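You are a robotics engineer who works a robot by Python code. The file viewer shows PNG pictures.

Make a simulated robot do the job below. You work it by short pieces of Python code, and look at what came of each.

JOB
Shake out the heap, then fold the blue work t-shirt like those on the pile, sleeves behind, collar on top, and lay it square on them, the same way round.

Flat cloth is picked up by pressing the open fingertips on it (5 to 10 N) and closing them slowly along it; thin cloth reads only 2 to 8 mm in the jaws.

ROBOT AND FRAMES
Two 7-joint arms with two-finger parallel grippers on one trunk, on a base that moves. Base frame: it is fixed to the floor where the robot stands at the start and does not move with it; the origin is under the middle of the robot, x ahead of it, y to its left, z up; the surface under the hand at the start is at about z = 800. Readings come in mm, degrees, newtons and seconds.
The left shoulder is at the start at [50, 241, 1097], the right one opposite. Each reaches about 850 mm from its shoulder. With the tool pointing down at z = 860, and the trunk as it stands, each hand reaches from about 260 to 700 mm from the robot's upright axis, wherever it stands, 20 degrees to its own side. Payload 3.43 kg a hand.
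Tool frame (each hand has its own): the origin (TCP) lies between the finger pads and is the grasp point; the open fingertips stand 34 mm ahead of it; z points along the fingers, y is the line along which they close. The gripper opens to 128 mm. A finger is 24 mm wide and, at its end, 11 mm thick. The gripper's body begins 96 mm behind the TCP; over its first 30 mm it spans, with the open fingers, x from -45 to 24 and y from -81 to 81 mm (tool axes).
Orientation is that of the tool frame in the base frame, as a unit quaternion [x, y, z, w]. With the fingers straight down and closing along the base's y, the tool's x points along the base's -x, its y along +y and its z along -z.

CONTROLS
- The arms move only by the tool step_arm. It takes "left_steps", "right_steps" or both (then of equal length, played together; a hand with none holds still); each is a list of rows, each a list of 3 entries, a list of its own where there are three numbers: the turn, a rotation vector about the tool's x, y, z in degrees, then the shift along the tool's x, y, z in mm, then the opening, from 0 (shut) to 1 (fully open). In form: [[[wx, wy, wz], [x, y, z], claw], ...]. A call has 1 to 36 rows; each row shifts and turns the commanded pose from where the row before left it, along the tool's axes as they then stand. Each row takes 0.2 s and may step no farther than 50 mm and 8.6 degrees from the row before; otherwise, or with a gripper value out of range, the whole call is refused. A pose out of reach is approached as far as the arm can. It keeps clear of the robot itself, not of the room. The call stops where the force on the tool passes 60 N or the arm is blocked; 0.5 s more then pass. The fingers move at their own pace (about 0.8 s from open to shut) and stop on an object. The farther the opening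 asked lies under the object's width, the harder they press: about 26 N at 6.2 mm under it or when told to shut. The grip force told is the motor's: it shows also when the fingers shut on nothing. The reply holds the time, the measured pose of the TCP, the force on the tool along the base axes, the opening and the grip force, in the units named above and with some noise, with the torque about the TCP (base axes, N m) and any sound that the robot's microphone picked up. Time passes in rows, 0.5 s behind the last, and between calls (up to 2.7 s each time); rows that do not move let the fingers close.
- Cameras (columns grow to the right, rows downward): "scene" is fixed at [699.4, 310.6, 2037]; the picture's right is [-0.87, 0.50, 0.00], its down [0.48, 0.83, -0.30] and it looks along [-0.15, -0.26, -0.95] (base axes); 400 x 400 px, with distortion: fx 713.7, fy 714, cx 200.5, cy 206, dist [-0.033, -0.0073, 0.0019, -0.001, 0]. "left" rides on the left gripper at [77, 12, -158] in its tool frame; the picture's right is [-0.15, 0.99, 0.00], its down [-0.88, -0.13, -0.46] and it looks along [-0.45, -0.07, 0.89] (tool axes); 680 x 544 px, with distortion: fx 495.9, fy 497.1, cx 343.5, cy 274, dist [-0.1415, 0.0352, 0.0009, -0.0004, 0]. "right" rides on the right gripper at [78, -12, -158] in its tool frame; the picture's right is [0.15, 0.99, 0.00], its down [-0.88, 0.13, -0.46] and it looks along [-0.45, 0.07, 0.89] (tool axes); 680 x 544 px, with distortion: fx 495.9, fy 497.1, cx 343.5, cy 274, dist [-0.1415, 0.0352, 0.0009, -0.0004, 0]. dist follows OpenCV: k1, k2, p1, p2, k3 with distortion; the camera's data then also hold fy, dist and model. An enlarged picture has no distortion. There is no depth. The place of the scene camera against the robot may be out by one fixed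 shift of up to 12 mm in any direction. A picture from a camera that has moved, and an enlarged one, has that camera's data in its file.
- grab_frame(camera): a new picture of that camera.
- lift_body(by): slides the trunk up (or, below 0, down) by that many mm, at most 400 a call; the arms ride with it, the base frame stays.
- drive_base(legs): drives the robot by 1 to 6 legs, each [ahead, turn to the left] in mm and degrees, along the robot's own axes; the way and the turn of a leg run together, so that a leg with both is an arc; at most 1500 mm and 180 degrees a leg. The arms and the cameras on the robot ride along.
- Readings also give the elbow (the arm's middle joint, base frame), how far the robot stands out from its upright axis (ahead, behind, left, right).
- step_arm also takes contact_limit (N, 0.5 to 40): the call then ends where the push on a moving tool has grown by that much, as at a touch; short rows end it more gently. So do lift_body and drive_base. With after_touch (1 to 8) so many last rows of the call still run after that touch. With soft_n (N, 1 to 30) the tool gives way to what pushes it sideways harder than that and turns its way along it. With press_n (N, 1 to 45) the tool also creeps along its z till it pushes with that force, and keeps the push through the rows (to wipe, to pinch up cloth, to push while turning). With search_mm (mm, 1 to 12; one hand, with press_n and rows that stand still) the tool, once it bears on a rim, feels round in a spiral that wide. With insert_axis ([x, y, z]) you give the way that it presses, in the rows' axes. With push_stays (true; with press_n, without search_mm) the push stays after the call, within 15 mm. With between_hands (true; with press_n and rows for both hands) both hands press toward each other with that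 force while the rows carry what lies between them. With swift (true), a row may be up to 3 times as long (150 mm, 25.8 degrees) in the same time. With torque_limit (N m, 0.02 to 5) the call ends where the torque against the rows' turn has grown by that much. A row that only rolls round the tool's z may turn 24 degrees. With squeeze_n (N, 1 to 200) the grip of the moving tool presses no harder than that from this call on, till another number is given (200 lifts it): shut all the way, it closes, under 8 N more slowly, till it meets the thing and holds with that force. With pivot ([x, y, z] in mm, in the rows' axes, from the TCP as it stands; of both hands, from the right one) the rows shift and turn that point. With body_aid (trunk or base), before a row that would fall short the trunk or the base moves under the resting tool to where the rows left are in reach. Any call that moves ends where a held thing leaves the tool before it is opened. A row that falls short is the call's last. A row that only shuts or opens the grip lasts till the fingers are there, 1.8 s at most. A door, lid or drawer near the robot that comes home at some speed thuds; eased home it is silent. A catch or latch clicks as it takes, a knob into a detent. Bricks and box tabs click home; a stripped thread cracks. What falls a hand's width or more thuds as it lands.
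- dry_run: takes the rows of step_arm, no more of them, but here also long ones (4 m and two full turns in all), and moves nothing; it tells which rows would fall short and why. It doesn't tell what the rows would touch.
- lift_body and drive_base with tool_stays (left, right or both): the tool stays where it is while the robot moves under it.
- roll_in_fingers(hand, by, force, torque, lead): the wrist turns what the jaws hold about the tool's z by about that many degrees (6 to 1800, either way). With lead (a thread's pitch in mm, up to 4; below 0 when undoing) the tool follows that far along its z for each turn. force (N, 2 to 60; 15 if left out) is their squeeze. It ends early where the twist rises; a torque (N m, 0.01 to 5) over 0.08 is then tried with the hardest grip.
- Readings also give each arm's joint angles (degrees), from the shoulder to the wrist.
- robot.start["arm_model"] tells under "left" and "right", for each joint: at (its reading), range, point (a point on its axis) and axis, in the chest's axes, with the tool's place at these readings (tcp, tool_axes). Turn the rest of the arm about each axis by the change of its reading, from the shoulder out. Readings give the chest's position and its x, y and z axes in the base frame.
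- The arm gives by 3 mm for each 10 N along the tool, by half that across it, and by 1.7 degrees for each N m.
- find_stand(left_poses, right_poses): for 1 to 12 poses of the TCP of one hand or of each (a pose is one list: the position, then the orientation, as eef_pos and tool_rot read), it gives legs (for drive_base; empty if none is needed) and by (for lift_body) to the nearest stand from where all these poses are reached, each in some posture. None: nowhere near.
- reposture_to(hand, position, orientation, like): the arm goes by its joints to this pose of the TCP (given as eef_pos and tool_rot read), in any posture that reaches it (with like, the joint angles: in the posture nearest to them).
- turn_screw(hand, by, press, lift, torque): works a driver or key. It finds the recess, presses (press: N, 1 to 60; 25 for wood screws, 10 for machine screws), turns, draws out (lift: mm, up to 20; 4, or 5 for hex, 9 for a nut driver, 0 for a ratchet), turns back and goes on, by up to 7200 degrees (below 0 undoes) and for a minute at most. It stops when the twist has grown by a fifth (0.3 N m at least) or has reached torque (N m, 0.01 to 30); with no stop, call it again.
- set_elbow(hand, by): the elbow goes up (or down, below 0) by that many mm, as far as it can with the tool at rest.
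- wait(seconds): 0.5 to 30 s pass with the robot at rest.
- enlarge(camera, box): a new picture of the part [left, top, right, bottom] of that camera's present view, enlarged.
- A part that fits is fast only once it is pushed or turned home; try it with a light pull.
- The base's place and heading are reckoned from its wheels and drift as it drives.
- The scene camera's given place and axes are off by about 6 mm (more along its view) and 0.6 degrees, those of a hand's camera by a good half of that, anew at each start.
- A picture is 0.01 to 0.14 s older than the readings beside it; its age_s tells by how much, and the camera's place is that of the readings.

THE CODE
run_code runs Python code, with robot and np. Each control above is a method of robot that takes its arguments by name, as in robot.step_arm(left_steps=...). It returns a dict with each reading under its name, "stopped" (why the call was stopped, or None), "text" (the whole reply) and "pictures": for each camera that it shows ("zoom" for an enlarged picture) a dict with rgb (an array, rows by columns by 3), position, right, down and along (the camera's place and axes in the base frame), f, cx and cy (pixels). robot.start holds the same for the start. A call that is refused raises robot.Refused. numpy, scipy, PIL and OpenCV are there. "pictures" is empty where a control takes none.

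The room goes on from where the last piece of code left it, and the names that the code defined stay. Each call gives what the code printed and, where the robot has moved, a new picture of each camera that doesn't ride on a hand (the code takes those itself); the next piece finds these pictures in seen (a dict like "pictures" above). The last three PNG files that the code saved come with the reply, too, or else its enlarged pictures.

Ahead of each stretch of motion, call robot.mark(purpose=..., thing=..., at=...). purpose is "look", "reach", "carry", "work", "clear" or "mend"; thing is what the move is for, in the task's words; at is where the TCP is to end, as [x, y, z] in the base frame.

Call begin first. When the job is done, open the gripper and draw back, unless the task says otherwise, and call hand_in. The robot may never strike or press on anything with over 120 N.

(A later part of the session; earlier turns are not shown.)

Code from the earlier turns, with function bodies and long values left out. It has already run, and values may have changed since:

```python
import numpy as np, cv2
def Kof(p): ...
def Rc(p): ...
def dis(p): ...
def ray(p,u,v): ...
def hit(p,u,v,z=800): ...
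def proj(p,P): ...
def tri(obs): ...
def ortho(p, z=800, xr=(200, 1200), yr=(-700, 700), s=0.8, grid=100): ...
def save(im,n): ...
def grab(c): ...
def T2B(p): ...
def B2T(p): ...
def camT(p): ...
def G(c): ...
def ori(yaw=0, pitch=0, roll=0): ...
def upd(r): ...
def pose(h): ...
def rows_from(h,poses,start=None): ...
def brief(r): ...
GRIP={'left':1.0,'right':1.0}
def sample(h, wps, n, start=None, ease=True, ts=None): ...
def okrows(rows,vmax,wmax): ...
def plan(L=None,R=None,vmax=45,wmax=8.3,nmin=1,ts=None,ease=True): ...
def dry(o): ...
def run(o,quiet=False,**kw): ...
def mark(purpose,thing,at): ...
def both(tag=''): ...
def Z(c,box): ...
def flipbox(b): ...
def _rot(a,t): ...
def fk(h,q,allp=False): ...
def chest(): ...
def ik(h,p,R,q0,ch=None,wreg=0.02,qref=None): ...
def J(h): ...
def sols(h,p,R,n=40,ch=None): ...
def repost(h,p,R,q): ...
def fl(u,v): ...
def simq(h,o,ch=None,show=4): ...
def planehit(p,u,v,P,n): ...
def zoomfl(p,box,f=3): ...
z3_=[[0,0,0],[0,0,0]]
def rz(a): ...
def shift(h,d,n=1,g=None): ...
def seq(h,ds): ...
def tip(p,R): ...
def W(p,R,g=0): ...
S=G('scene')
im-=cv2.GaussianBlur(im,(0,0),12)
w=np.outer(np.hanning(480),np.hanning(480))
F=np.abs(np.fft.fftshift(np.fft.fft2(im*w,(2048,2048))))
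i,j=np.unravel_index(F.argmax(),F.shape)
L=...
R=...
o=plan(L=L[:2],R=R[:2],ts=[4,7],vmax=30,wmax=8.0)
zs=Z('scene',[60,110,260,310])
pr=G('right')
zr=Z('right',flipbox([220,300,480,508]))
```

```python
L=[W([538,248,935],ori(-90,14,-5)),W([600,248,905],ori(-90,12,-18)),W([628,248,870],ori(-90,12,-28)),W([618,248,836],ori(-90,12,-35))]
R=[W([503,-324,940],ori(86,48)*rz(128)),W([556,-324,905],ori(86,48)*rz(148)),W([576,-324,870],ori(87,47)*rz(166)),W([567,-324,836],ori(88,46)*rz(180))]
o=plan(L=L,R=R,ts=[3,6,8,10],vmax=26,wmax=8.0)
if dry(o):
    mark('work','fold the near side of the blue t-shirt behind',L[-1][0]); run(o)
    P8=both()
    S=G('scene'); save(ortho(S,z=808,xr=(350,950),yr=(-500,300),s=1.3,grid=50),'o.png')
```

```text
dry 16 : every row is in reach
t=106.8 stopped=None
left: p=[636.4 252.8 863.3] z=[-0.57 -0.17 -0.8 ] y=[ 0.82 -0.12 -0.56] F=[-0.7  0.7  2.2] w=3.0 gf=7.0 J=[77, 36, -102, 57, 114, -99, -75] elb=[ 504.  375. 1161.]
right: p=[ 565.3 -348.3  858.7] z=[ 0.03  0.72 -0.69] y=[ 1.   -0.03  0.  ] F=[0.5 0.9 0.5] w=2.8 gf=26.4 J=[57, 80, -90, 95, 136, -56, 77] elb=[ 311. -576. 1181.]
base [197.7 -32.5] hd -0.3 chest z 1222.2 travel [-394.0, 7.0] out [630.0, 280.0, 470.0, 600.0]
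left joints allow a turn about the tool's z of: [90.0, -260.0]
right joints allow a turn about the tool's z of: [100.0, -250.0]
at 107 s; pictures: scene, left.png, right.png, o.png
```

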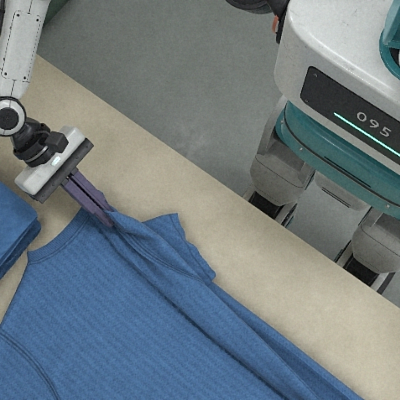

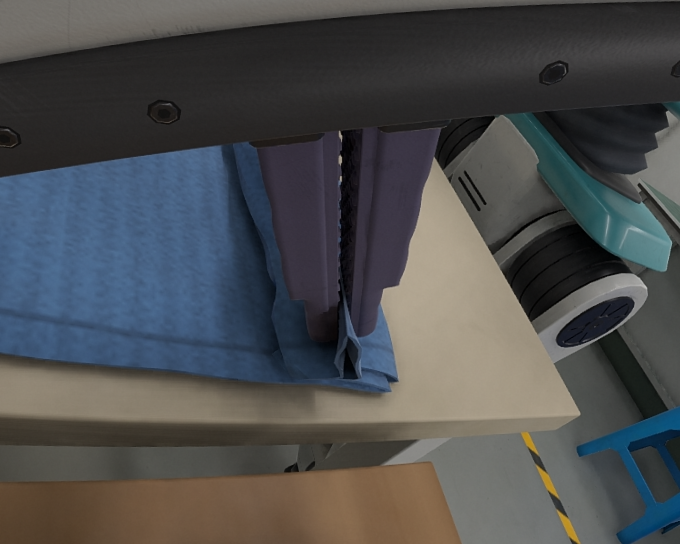

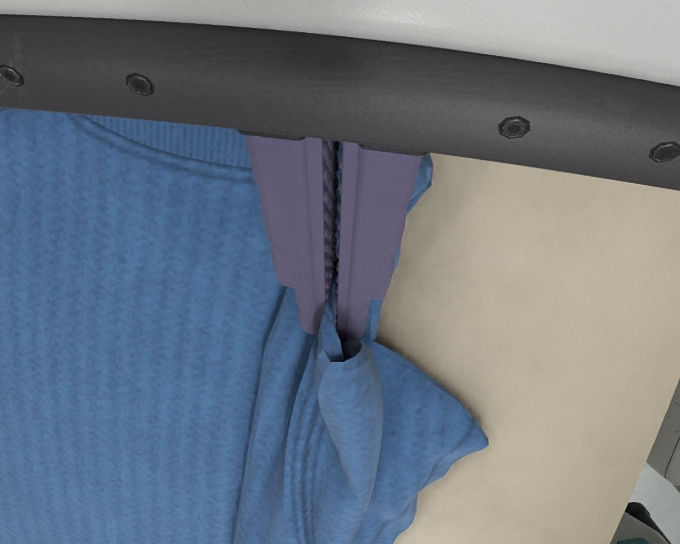

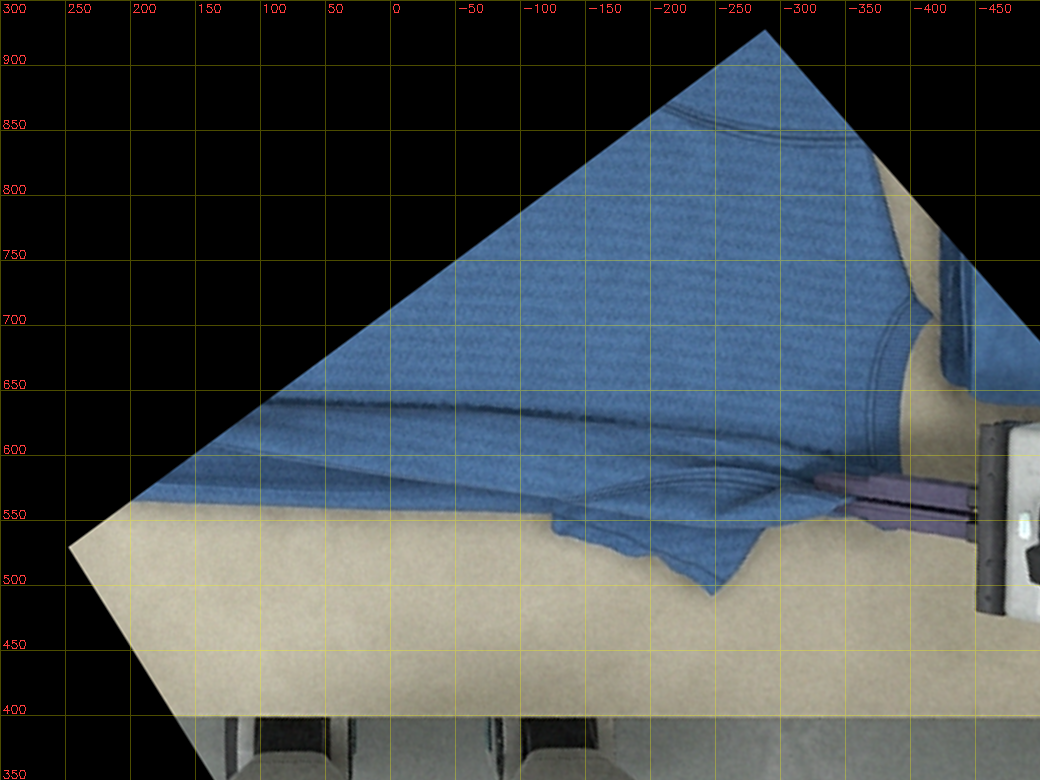

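```python
p_,R_=pose('right'); zt=R_.apply([0,0,1])
R=[(p_,R_,0.22),(p_-zt*45,R_,0.3),([520,-300,925],ori(-25,0,22),0.5),([517,-252,900],ori(0,0),0.52)]
o=plan(R=R,ts=[2,4,8,11],vmax=36,wmax=8.4)
simq('right',o,show=3)
if dry(o):
    mark('mend','near sleeve of the blue t-shirt',R[-1][0]); run(o)
    P8=both()
    pr=P8['right']; save(ortho(pr,z=805,xr=(440,680),yr=(-400,-80),s=3,grid=20),'o.png')
```

```text
right 2 [ 565. -348.  859.] [ 57.  80. -89.  95. 136. -55.  78.] 0.0 [ 311. -576. 1182.]
right 5 [ 565. -348.  859.] [ 57.  80. -89.  95. 136. -55.  78.] 0.0 [ 311. -576. 1182.]
right 8 [ 565. -359.  867.] [ 57.  81. -89.  94. 137. -58.  77.] 0.0 [ 306. -577. 1186.]
right 11 [ 564. -381.  890.] [ 59.  84. -88.  93. 137. -62.  77.] 0.0 [ 295. -580. 1196.]
right 14 [ 553. -366.  905.] [ 63.  87. -85. 105. 123. -61.  71.] 0.0 [ 283. -583. 1206.]
right 17 [ 533. -334.  919.] [ 65.  89. -84. 121. 105. -58.  70.] 0.0 [ 270. -584. 1214.]
right 20 [ 520. -303.  925.] [ 65.  89. -83. 134.  86. -57.  70.] 0.0 [ 271. -584. 1214.]
right 23 [ 518. -283.  922.] [ 67.  80. -83. 136.  80. -68.  72.] 0.0 [ 317. -576. 1196.]
right 26 [ 517. -267.  914.] [ 69.  70. -84. 135.  76. -77.  73.] 0.0 [ 365. -559. 1179.]
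right 29 [ 517. -255.  903.] [ 70.  62. -87. 133.  73. -84.  73.] 0.0 [ 402. -539. 1167.]
right 30 [ 517. -252.  900.] [ 70.  60. -88. 132.  73. -86.  73.] 0.0 [ 412. -532. 1164.]
dry 31 : every row is in reach
t=113.6 stopped=None
left: p=[636.7 252.8 863.7] z=[-0.57 -0.17 -0.8 ] y=[ 0.82 -0.12 -0.56] F=[-0.9  1.2  2.1] w=3.0 gf=7.1 J=[78, 36, -102, 57, 114, -98, -75] elb=[ 504.  375. 1162.]
right: p=[ 516.8 -252.4  900. ] z=[ 0. -0. -1.] y=[ 0.  1. -0.] F=[-1.   0.2 -0.4] w=67.6 gf=0.1 J=[71, 60, -89, 133, 73, -85, 74] elb=[ 413. -533. 1167.]
base [197.7 -32.5] hd -0.3 chest z 1222.5 travel [-394.0, 7.0] out [630.0, 280.0, 470.0, 560.0]
right joints allow a turn about the tool's z of: [100.0, -250.0]
at 114 s; pictures: scene, left.png, right.png, o.png
```

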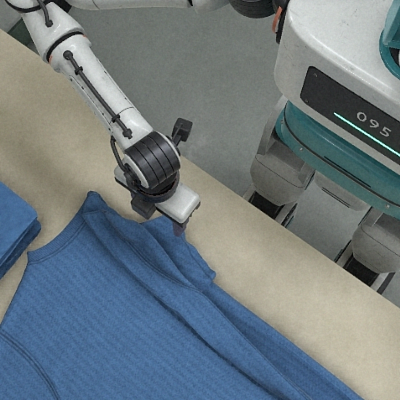

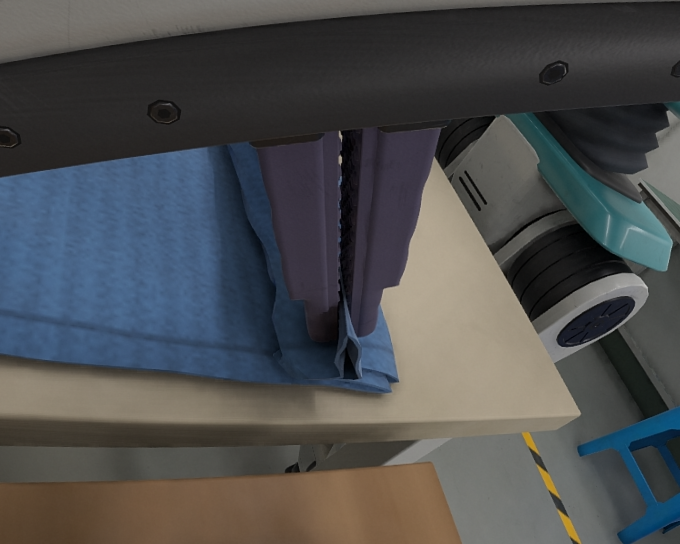

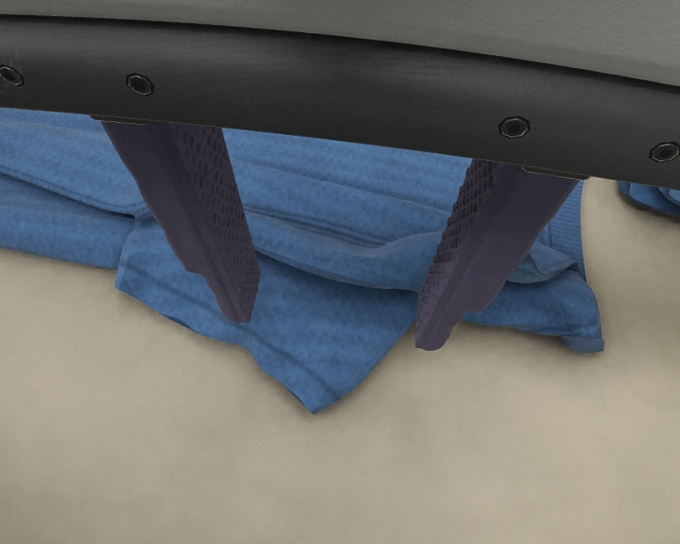

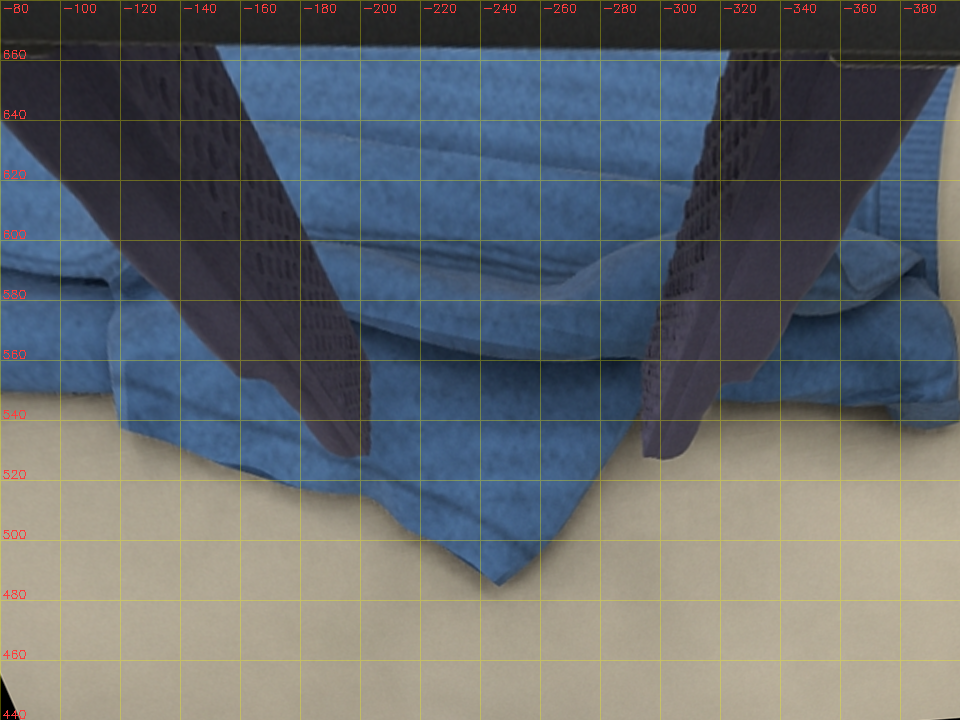

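```python
def pinch(hands,n_wait=4,n_close=6,f=7):
    o={}
    for h in hands:
        g=GRIP[h]; o[h+'_steps']=[z3_+[g]]*n_wait+[z3_+[float(g*(1-(i+1)/n_close))] for i in range(n_close)]+[z3_+[0.0]]
    return run(o,press_n=f)
mark('mend','near sleeve of the blue t-shirt',[516,-247,835])
o=plan(R=[([516,-247,841],ori(0,0),0.52)],vmax=28); run(o)
r=pinch(['right'])
pr=G('right'); save(pr['rgb'][::-1,::-1].copy(),'right.png')
```

```text
t=115.7 stopped=None
left: p=[636.7 252.8 863.6] z=[-0.57 -0.17 -0.8 ] y=[ 0.82 -0.12 -0.56] F=[-0.8  1.3  1.7] w=3.0 gf=6.6 J=[78, 36, -102, 57, 114, -98, -75] elb=[ 504.  375. 1162.]
right: p=[ 516.6 -246.4  841.6] z=[ 0.  0. -1.] y=[0. 1. 0.] F=[-0.1 -0.4  0. ] w=65.6 gf=0.0 J=[64, 57, -93, 128, 64, -80, 74] elb=[ 416. -522. 1140.]
base [197.7 -32.5] hd -0.3 chest z 1222.5 travel [-394.0, 7.0] out [630.0, 280.0, 470.0, 550.0]
right joints allow a turn about the tool's z of: [100.0, -250.0]
t=119.7 stopped=None
left: p=[636.5 252.8 863.7] z=[-0.57 -0.17 -0.8 ] y=[ 0.82 -0.12 -0.56] F=[-1.4  1.1  1.9] w=3.0 gf=6.5 J=[78, 36, -102, 57, 114, -98, -75] elb=[ 504.  375. 1162.]
right: p=[ 517.5 -245.5  837.1] z=[ 0.01  0.01 -1.  ] y=[-0.    1.    0.01] F=[0.5 1.  6.1] w=4.0 gf=15.9 J=[64, 57, -93, 127, 62, -79, 73] elb=[ 415. -523. 1138.]
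base [197.7 -32.5] hd -0.3 chest z 1222.5 travel [-394.0, 7.0] out [630.0, 280.0, 470.0, 550.0]
left_mean force: [-1.45, 0.73, 1.82]
right_mean force: [0.28, 0.87, 5.94]
right joints allow a turn about the tool's z of: [100.0, -250.0]
at 120 s; pictures: scene, right.png
```

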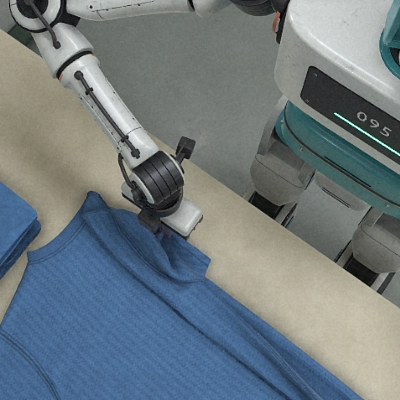

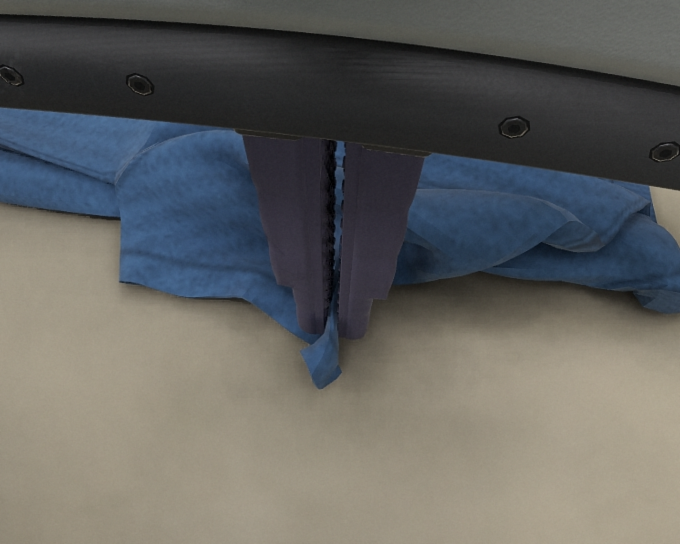

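```python
def knit(p,xr,yr,z=803):
    im=ortho(p,z=z,xr=xr,yr=yr,s=2,grid=0).astype(float).mean(2)
    im-=cv2.GaussianBlur(im,(0,0),12); w=np.outer(np.hanning(im.shape[0]),np.hanning(im.shape[1]))
    F=np.abs(np.fft.fftshift(np.fft.fft2(im*w,(2048,2048)))); F[1024-50:1024+50]=0
    i,j=np.unravel_index(F.argmax(),F.shape); return -np.degrees(np.arctan((j-1024)/(i-1024)))
S=G('scene'); print('skew',knit(S,(650,800),(-330,-120)))
pl=G('left')
zl=Z('left',flipbox([230,280,430,440])); save(zl['rgb'][::-1,::-1].copy(),'z1.png')
save(ortho(pl,z=806,xr=(500,800),yr=(100,320),s=3,grid=20),'o.png')
```

```text
skew 5.710593137499643
at 120 s; pictures: z1.png, o.png
```

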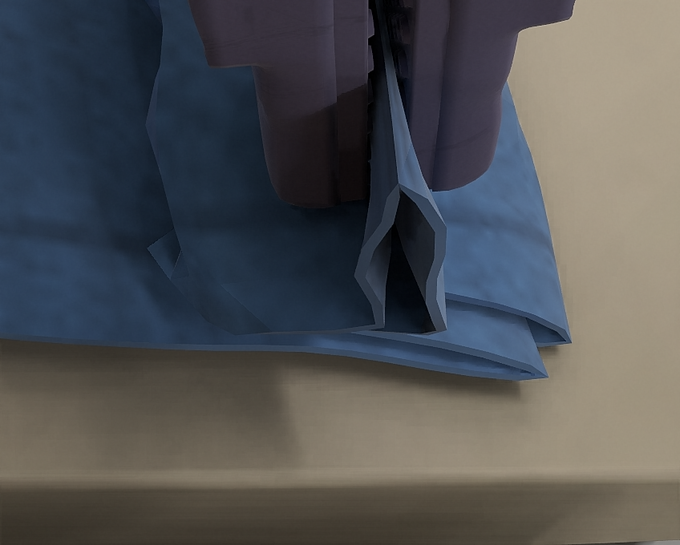

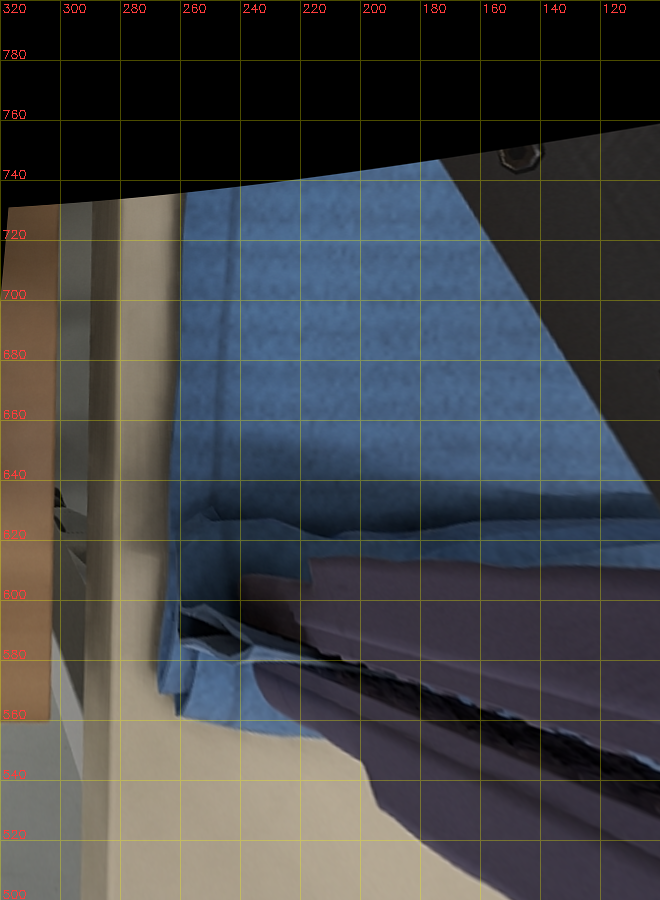

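```python
vr2=-257
L=[W([578,247,888],ori(-90,12,-22)),W([505,248,897],ori(-90,12,-14)),W([444,248,853],ori(-90,14,-12)),W([493,248,870],ori(-90,12,-14)),W([536,248,848],ori(-90,12,-26)),W([570,248,826],ori(-90,12,-38))]
R=[W([508,-252,960],ori(0,-5,25)),W([452,vr2,1028],ori(0,-14,40)),W([428,vr2,990],ori(0,-16,42)),W([477,vr2,984],ori(0,-20,34)),W([577,vr2,902],ori(0,-25,18)),W([660,vr2,828],ori(0,-25,4))]
o=plan(L=L,R=R,ts=[5,8,10,12,16,20],vmax=42,wmax=8.0)
simq('left',o,show=2); simq('right',o,show=2); dry(o)
```

```text
left 1 [634. 253. 878.] [  79.   40. -101.   63.  113.  -97.  -72.] 0.0 [ 495.  391. 1173.]
left 3 [627. 253. 892.] [  81.   44. -101.   71.  112.  -95.  -68.] 0.0 [ 482.  411. 1184.]
left 5 [613. 253. 906.] [  83.   50. -100.   81.  111.  -92.  -64.] 0.0 [ 462.  432. 1194.]
left 7 [595. 253. 917.] [  85.   56. -100.   91.  109.  -89.  -59.] 0.0 [ 438.  454. 1202.]
left 9 [564. 254. 925.] [ 86.  64. -99. 104. 106. -85. -54.] 0.0 [ 404.  477. 1208.]
left 11 [516. 255. 929.] [  86.   74. -100.  119.  101.  -81.  -49.] 0.0 [ 356.  500. 1212.]
left 13 [456. 256. 890.] [  81.   83. -104.  129.   93.  -72.  -48.] 0.0 [ 306.  513. 1208.]
left 15 [481. 255. 897.] [  82.   78. -103.  125.   96.  -75.  -48.] 0.0 [ 330.  508. 1207.]
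left 17 [516. 255. 900.] [  83.   71. -102.  115.  101.  -79.  -51.] 0.0 [ 369.  494. 1204.]
left 19 [535. 255. 889.] [  82.   64. -102.  105.  105.  -82.  -55.] 0.0 [ 399.  479. 1197.]
left 21 [551. 254. 878.] [  81.   59. -102.   96.  108.  -85.  -59.] 0.0 [ 425.  462. 1189.]
left 23 [566. 254. 869.] [  79.   53. -103.   87.  110.  -88.  -63.] 0.0 [ 447.  444. 1180.]
left 25 [577. 254. 862.] [  78.   48. -103.   79.  112.  -92.  -66.] 0.0 [ 465.  426. 1172.]
left 27 [587. 254. 855.] [  77.   44. -103.   71.  114.  -95.  -69.] 0.0 [ 479.  408. 1163.]
left 28 [591. 254. 852.] [  76.   42. -103.   68.  114.  -96.  -71.] 0.0 [ 485.  400. 1159.]
right 1 [ 517. -249.  870.] [ 66.  62. -90. 130.  70. -77.  69.] 0.0 [ 397. -539. 1157.]
right 3 [ 516. -254.  907.] [ 69.  68. -85. 131.  81. -75.  63.] 0.0 [ 374. -554. 1176.]
right 5 [ 515. -259.  945.] [ 72.  74. -81. 131.  92. -74.  56.] 0.0 [ 347. -567. 1193.]
right 7 [ 511. -265.  984.] [ 74.  80. -78. 130. 105. -74.  48.] 0.0 [ 320. -576. 1206.]
right 9 [ 494. -273. 1025.] [ 76.  86. -75. 129. 119. -76.  42.] 0.0 [ 288. -582. 1218.]
right 11 [ 460. -279. 1053.] [ 76.  94. -75. 129. 131. -78.  36.] 0.0 [ 246. -585. 1229.]
right 13 [ 437. -280. 1020.] [ 72.  98. -81. 131. 130. -73.  29.] 0.0 [ 226. -584. 1233.]
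right 15 [ 463. -278. 1012.] [ 73.  89. -79. 126. 126. -77.  37.] 0.0 [ 273. -584. 1219.]
right 17 [ 511. -274. 1001.] [ 76.  76. -80. 116. 121. -84.  43.] 0.0 [ 342. -570. 1202.]
right 19 [ 554. -271.  966.] [ 76.  64. -83. 104. 115. -88.  43.] 0.0 [ 398. -544. 1187.]
right 21 [ 591. -267.  931.] [ 76.  54. -86.  92. 111. -91.  41.] 0.0 [ 442. -512. 1175.]
right 23 [ 621. -265.  906.] [ 76.  46. -88.  83. 107. -92.  39.] 0.0 [ 472. -483. 1167.]
right 25 [ 646. -262.  884.] [ 76.  39. -90.  73. 104. -93.  36.] 0.0 [ 494. -453. 1160.]
right 27 [ 666. -260.  866.] [ 76.  33. -92.  65. 101. -94.  33.] 0.0 [ 511. -425. 1154.]
right 28 [ 674. -259.  859.] [ 75.  30. -93.  61. 100. -94.  31.] 0.0 [ 518. -412. 1151.]
dry 29 : every row is in reach
at 120 s; pictures: scene
```

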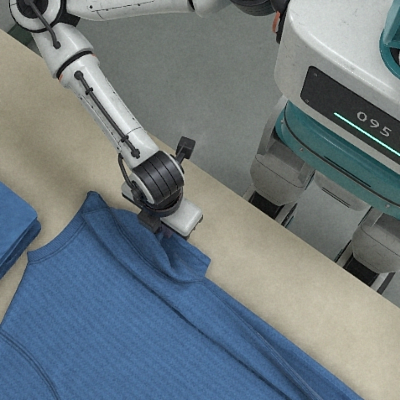

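```python
o=plan(L=L[:3],R=R[:3],ts=[5,8,10],vmax=42,wmax=8.0)
mark('mend','draw out the pleat in the near side of the blue t-shirt',R[2][0]); run(o)
P8=both()
S=G('scene'); save(ortho(S,z=805,xr=(350,950),yr=(-500,300),s=1.3,grid=50),'o.png')
```

```text
t=122.2 stopped=None
left: p=[451.  256.6 885.4] z=[-0.21 -0.24 -0.95] y=[ 0.98 -0.05 -0.2 ] F=[-0.8 -1.7  0.6] w=3.0 gf=6.6 J=[79, 84, -104, 130, 92, -71, -49] elb=[ 300.  514. 1208.]
right: p=[ 435.6 -279.3 1011.3] z=[-0.21  0.67 -0.71] y=[0.19 0.74 0.64] F=[0.4 1.2 1.2] w=4.0 gf=15.3 J=[67, 98, -78, 131, 130, -71, 28] elb=[ 229. -584. 1236.]
base [197.7 -32.5] hd -0.3 chest z 1222.3 travel [-394.0, 7.0] out [360.0, 280.0, 610.0, 610.0]
left joints allow a turn about the tool's z of: [120.0, -220.0]
right joints allow a turn about the tool's z of: [140.0, -200.0]
at 123 s; pictures: scene, left.png, right.png, o.png
```

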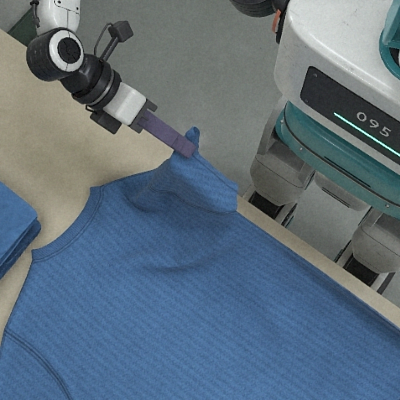

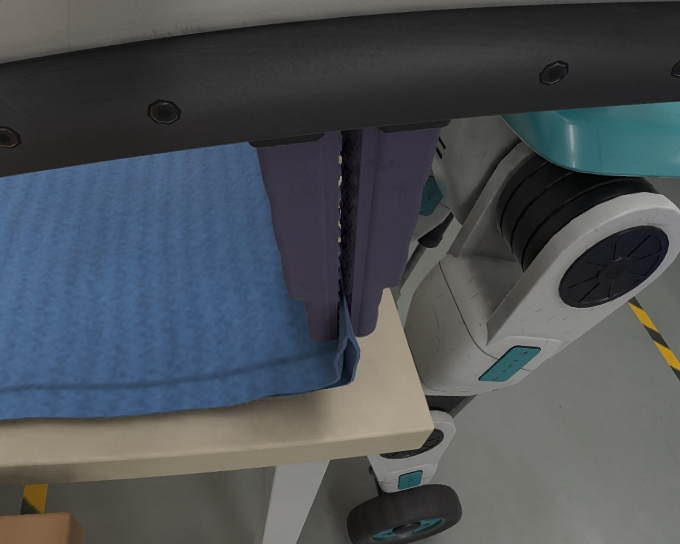

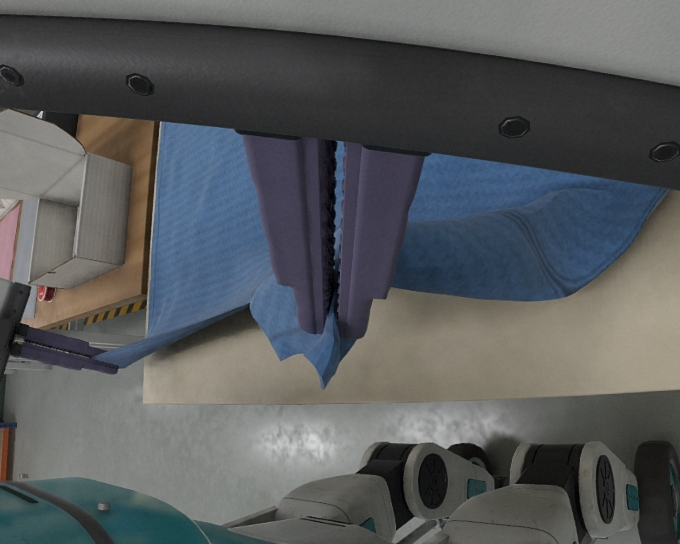

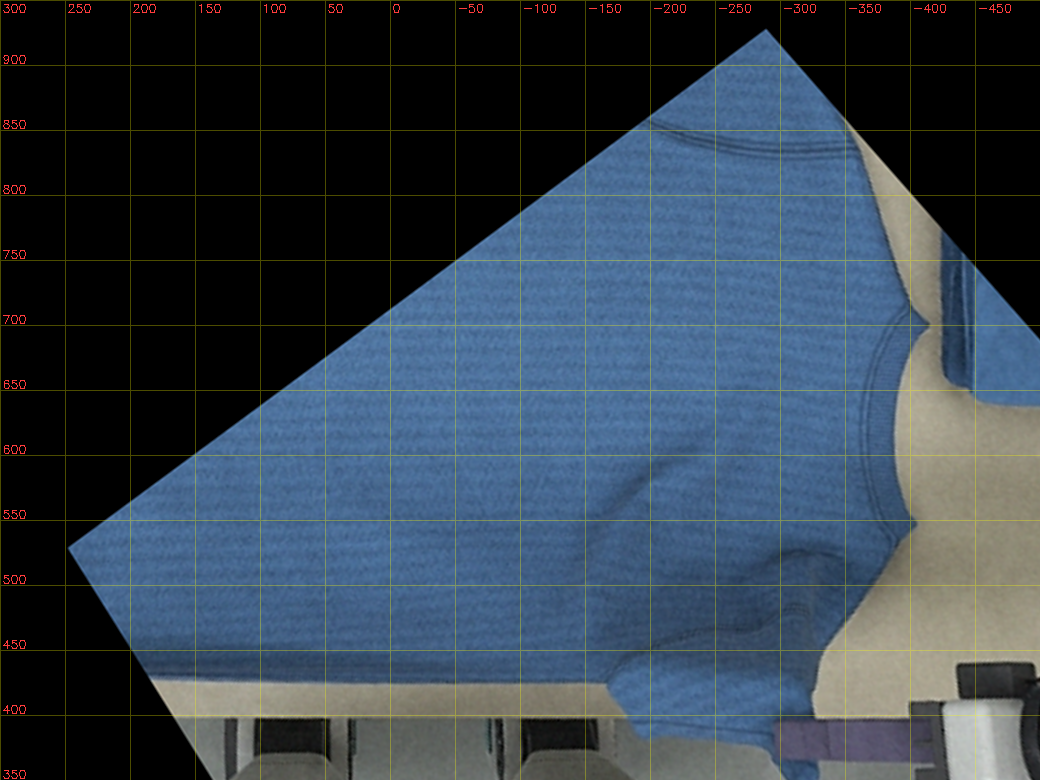

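```python
print(knit(S,(600,800),(-330,-120)),knit(S,(470,640),(-120,80)))
vr2=-268
L=[W([492,248,870],ori(-90,12,-14)),W([536,248,848],ori(-90,12,-26)),W([570,248,826],ori(-90,12,-38))]
R=[W([470,vr2,980],ori(0,-20,34)),W([568,vr2,900],ori(0,-25,18)),W([652,vr2,828],ori(0,-25,4))]
o=plan(L=L,R=R,ts=[2.5,6.5,10.5],vmax=32,wmax=8.0)
if dry(o):
    mark('work','fold the near side of the blue t-shirt behind',R[-1][0]); run(o)
    P8=both()
    S=G('scene'); save(ortho(S,z=808,xr=(350,950),yr=(-500,300),s=1.3,grid=50),'o.png')
```

```text
3.532294583890887 -2.0952525646238462
dry 15 : every row is in reach
t=126.2 stopped=None
left: p=[591.5 253.7 851.6] z=[-0.62 -0.17 -0.77] y=[ 0.79 -0.13 -0.6 ] F=[-0.8 -0.1  0. ] w=3.0 gf=7.0 J=[77, 42, -105, 67, 116, -95, -72] elb=[ 487.  399. 1163.]
right: p=[ 666.7 -272.5  859.2] z=[-0.42  0.07 -0.9 ] y=[0.03 1.   0.07] F=[-2.5  1.7  0.4] w=4.0 gf=15.7 J=[73, 33, -88, 64, 97, -96, 32] elb=[ 508. -426. 1144.]
base [197.7 -32.5] hd -0.3 chest z 1223.1 travel [-394.0, 7.0] out [620.0, 280.0, 500.0, 450.0]
left joints allow a turn about the tool's z of: [100.0, -250.0]
right joints allow a turn about the tool's z of: [140.0, -200.0]
at 127 s; pictures: scene, left.png, right.png, o.png
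```

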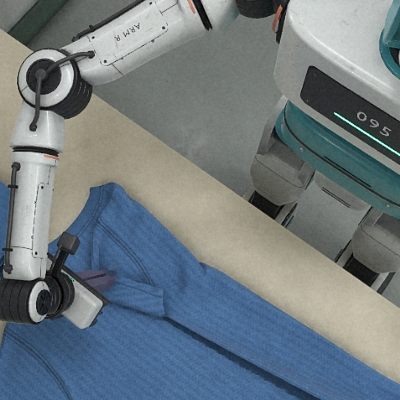

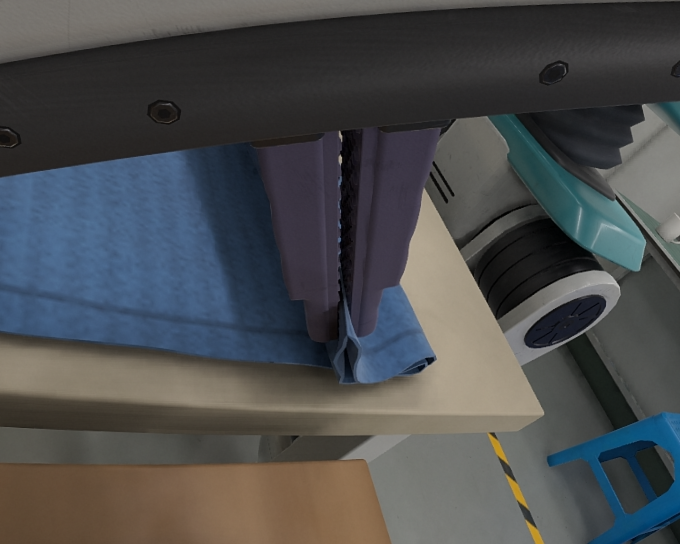

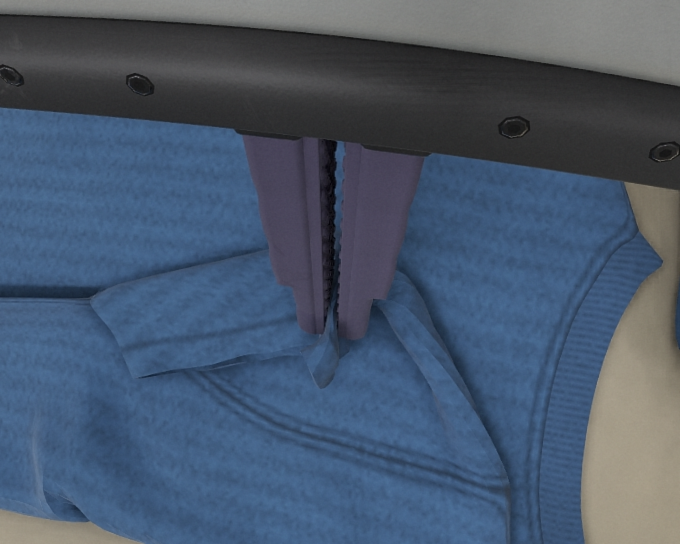

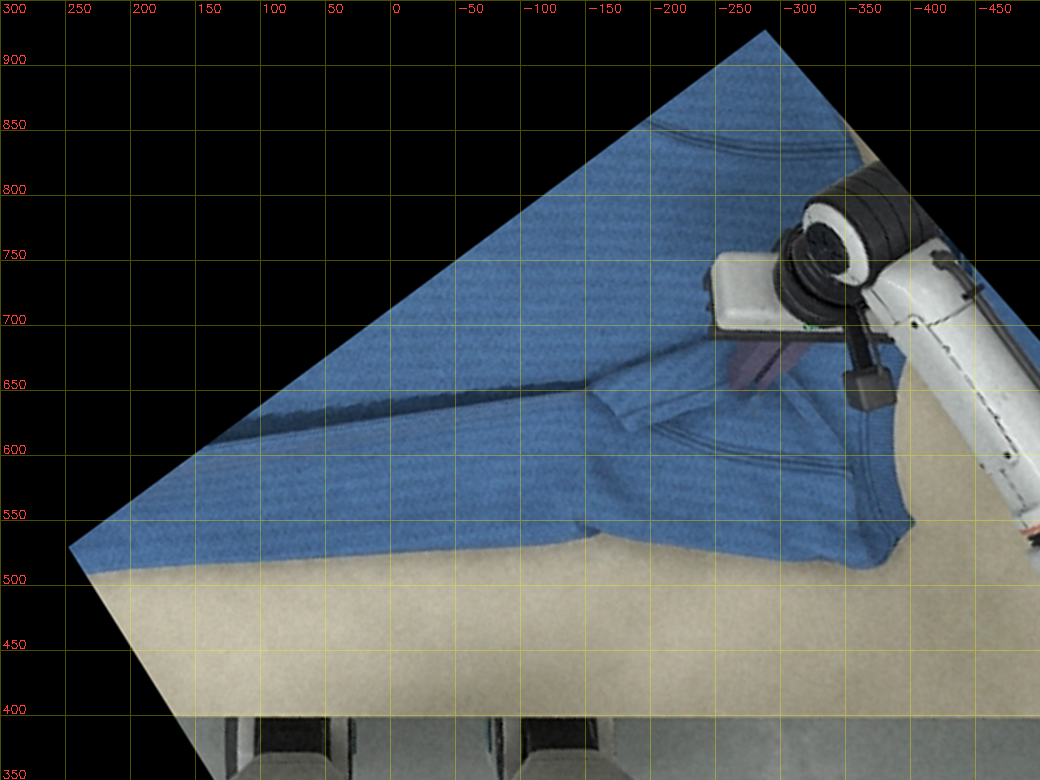

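```python
L=[W([540,248,856],ori(-90,12,-26)),W([490,248,870],ori(-90,12,-14)),W([450,248,852],ori(-90,14,-12)),W([443,248,838],ori(-90,14,-12))]
R=[W([592,-262,932],ori(0,-22,18)),W([472,-258,1005],ori(0,-18,36)),W([420,-252,978],ori(0,-16,43)),W([398,-242,936],ori(0,-16,45))]
o=plan(L=L,R=R,ts=[3.5,7,9,11],vmax=42,wmax=8.0)
if dry(o):
    mark('mend','lay the near side of the blue t-shirt out to its fold line',R[-1][0]); run(o)
    P8=both()
    S=G('scene'); save(ortho(S,z=805,xr=(350,950),yr=(-500,300),s=1.3,grid=50),'o.png')
```

```text
dry 15 : every row is in reach
t=133.1 stopped=None
left: p=[450.1 256.8 870.4] z=[-0.21 -0.23 -0.95] y=[ 0.98 -0.05 -0.2 ] F=[-0.9  0.9  0.2] w=3.0 gf=7.2 J=[79, 83, -107, 129, 90, -68, -49] elb=[ 306.  513. 1206.]
right: p=[ 404.3 -264.8  958.4] z=[-0.19  0.7  -0.69] y=[0.19 0.71 0.67] F=[ 1.8 -1.4  0.1] w=4.0 gf=15.6 J=[61, 100, -88, 134, 126, -59, 20] elb=[ 220. -583. 1239.]
base [197.7 -32.5] hd -0.3 chest z 1222.7 travel [-394.0, 7.0] out [350.0, 280.0, 610.0, 610.0]
left joints allow a turn about the tool's z of: [120.0, -220.0]
right joints allow a turn about the tool's z of: [150.0, -190.0]
at 134 s; pictures: scene, left.png, right.png, o.png
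```

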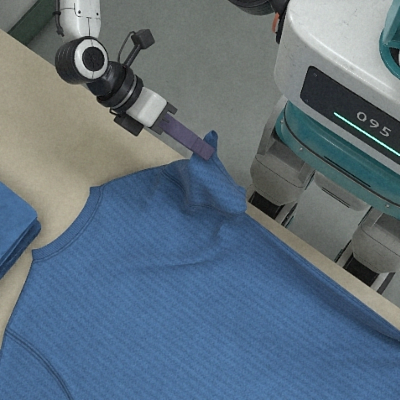

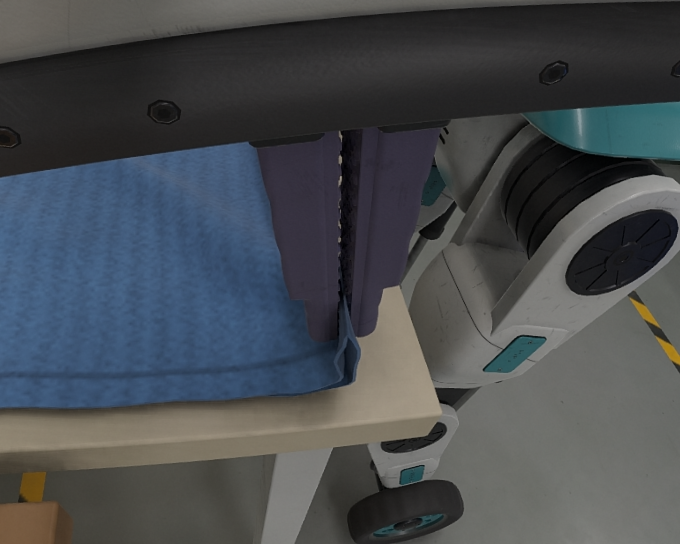

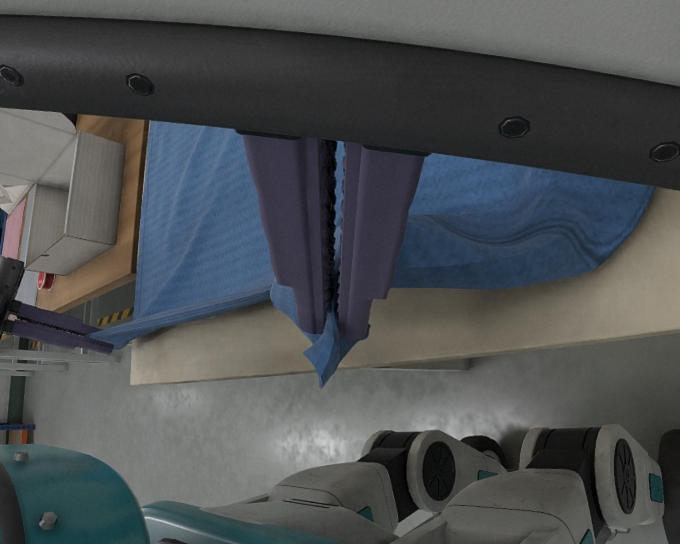

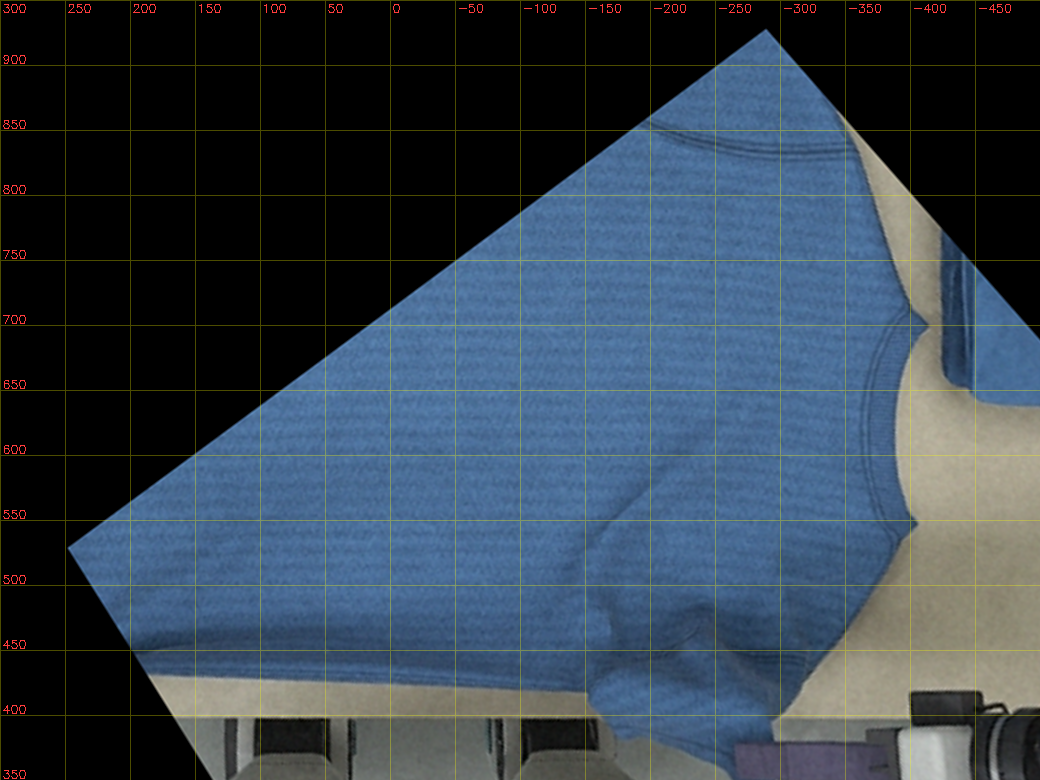

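```python
pr=G('right'); S=G('scene')
zs=Z('scene',[150,115,270,235]); save(cv2.resize(zs['rgb'],None,fx=2,fy=2,interpolation=cv2.INTER_CUBIC),'z3.png')
zr=Z('right',flipbox([180,220,380,380])); save(zr['rgb'][::-1,::-1].copy(),'z1.png')
print(tri([(pr,*fl(272,302)),(S,245,212)]))
print(tri([(pr,*fl(598,268)),(S,160,166)]))
print(pose('right')[0]+pose('right')[1].apply([0,0,34]))
```

```text
(array([ 433.37, -137.56,  884.02]), [np.float64(6.365378982122052), np.float64(6.365378982122073)])
(array([ 430.37, -320.15,  804.17]), [np.float64(10.772303169281615), np.float64(10.772303169281498)])
[ 397.74 -241.03  935.02]
at 134 s; pictures: z3.png, z1.png
```

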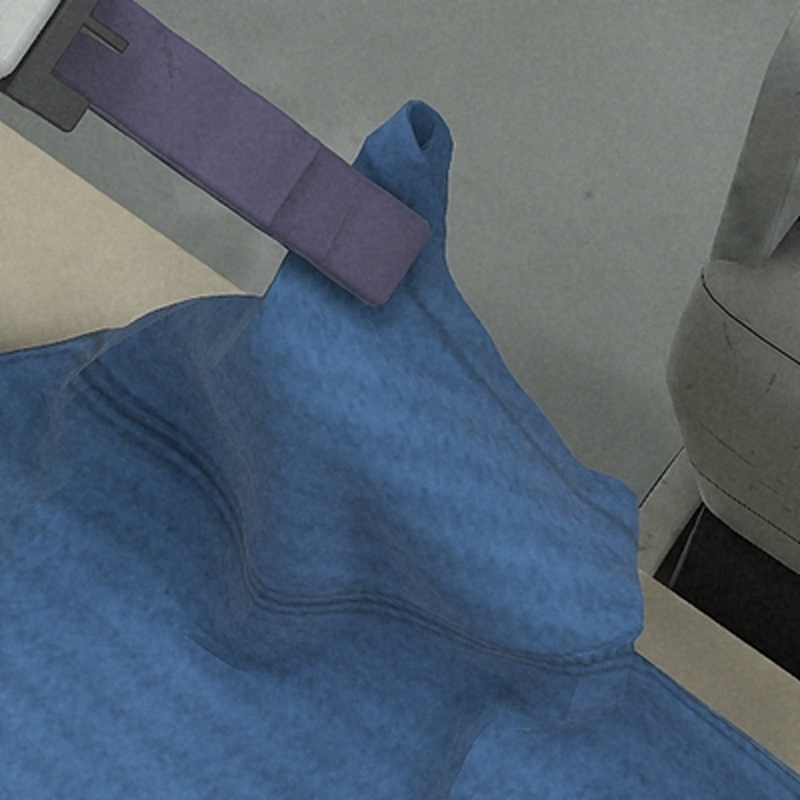

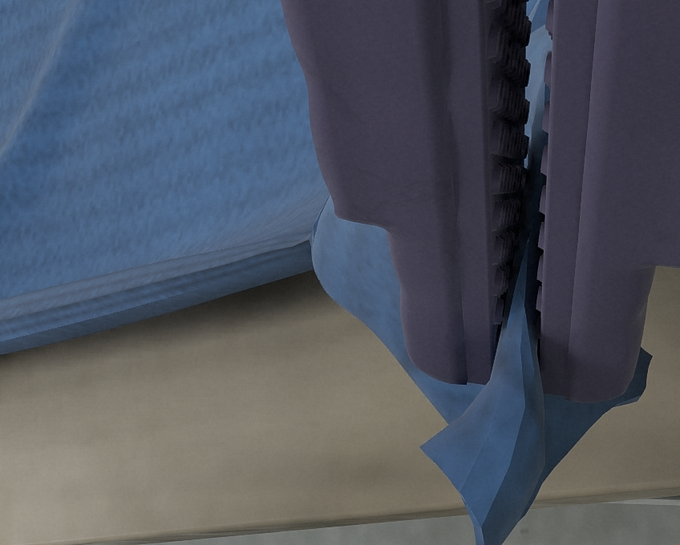

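```python
L=[W([488,248,864],ori(-90,12,-14)),W([535,248,848],ori(-90,12,-26)),W([570,248,826],ori(-90,12,-38))]
R=[W([468,-242,936],ori(0,-20,36)),W([556,-246,892],ori(0,-26,20)),W([632,-254,832],ori(0,-30,6))]
o=plan(L=L,R=R,ts=[3,6.5,10.5],vmax=30,wmax=8.0)
if dry(o):
    mark('work','fold the near side of the blue t-shirt behind',R[-1][0]); run(o)
    P8=both()
    S=G('scene'); save(ortho(S,z=808,xr=(350,950),yr=(-500,300),s=1.3,grid=50),'o.png')
```

```text
dry 14 : every row is in reach
t=137.2 stopped=None
left: p=[589.9 253.5 852.6] z=[-0.61 -0.17 -0.77] y=[ 0.79 -0.12 -0.6 ] F=[0.5 0.1 0.1] w=3.0 gf=6.8 J=[77, 42, -105, 68, 116, -95, -71] elb=[ 485.  401. 1164.]
right: p=[ 648.7 -258.2  860.3] z=[-0.49  0.11 -0.86] y=[0.06 0.99 0.1 ] F=[-2.1 -0.1 -1.1] w=4.0 gf=15.1 J=[73, 32, -91, 63, 103, -97, 32] elb=[ 511. -421. 1144.]
base [197.7 -32.5] hd -0.3 chest z 1223.6 travel [-394.0, 7.0] out [620.0, 280.0, 500.0, 450.0]
left joints allow a turn about the tool's z of: [100.0, -250.0]
right joints allow a turn about the tool's z of: [140.0, -200.0]
at 137 s; pictures: scene, left.png, right.png, o.png
```

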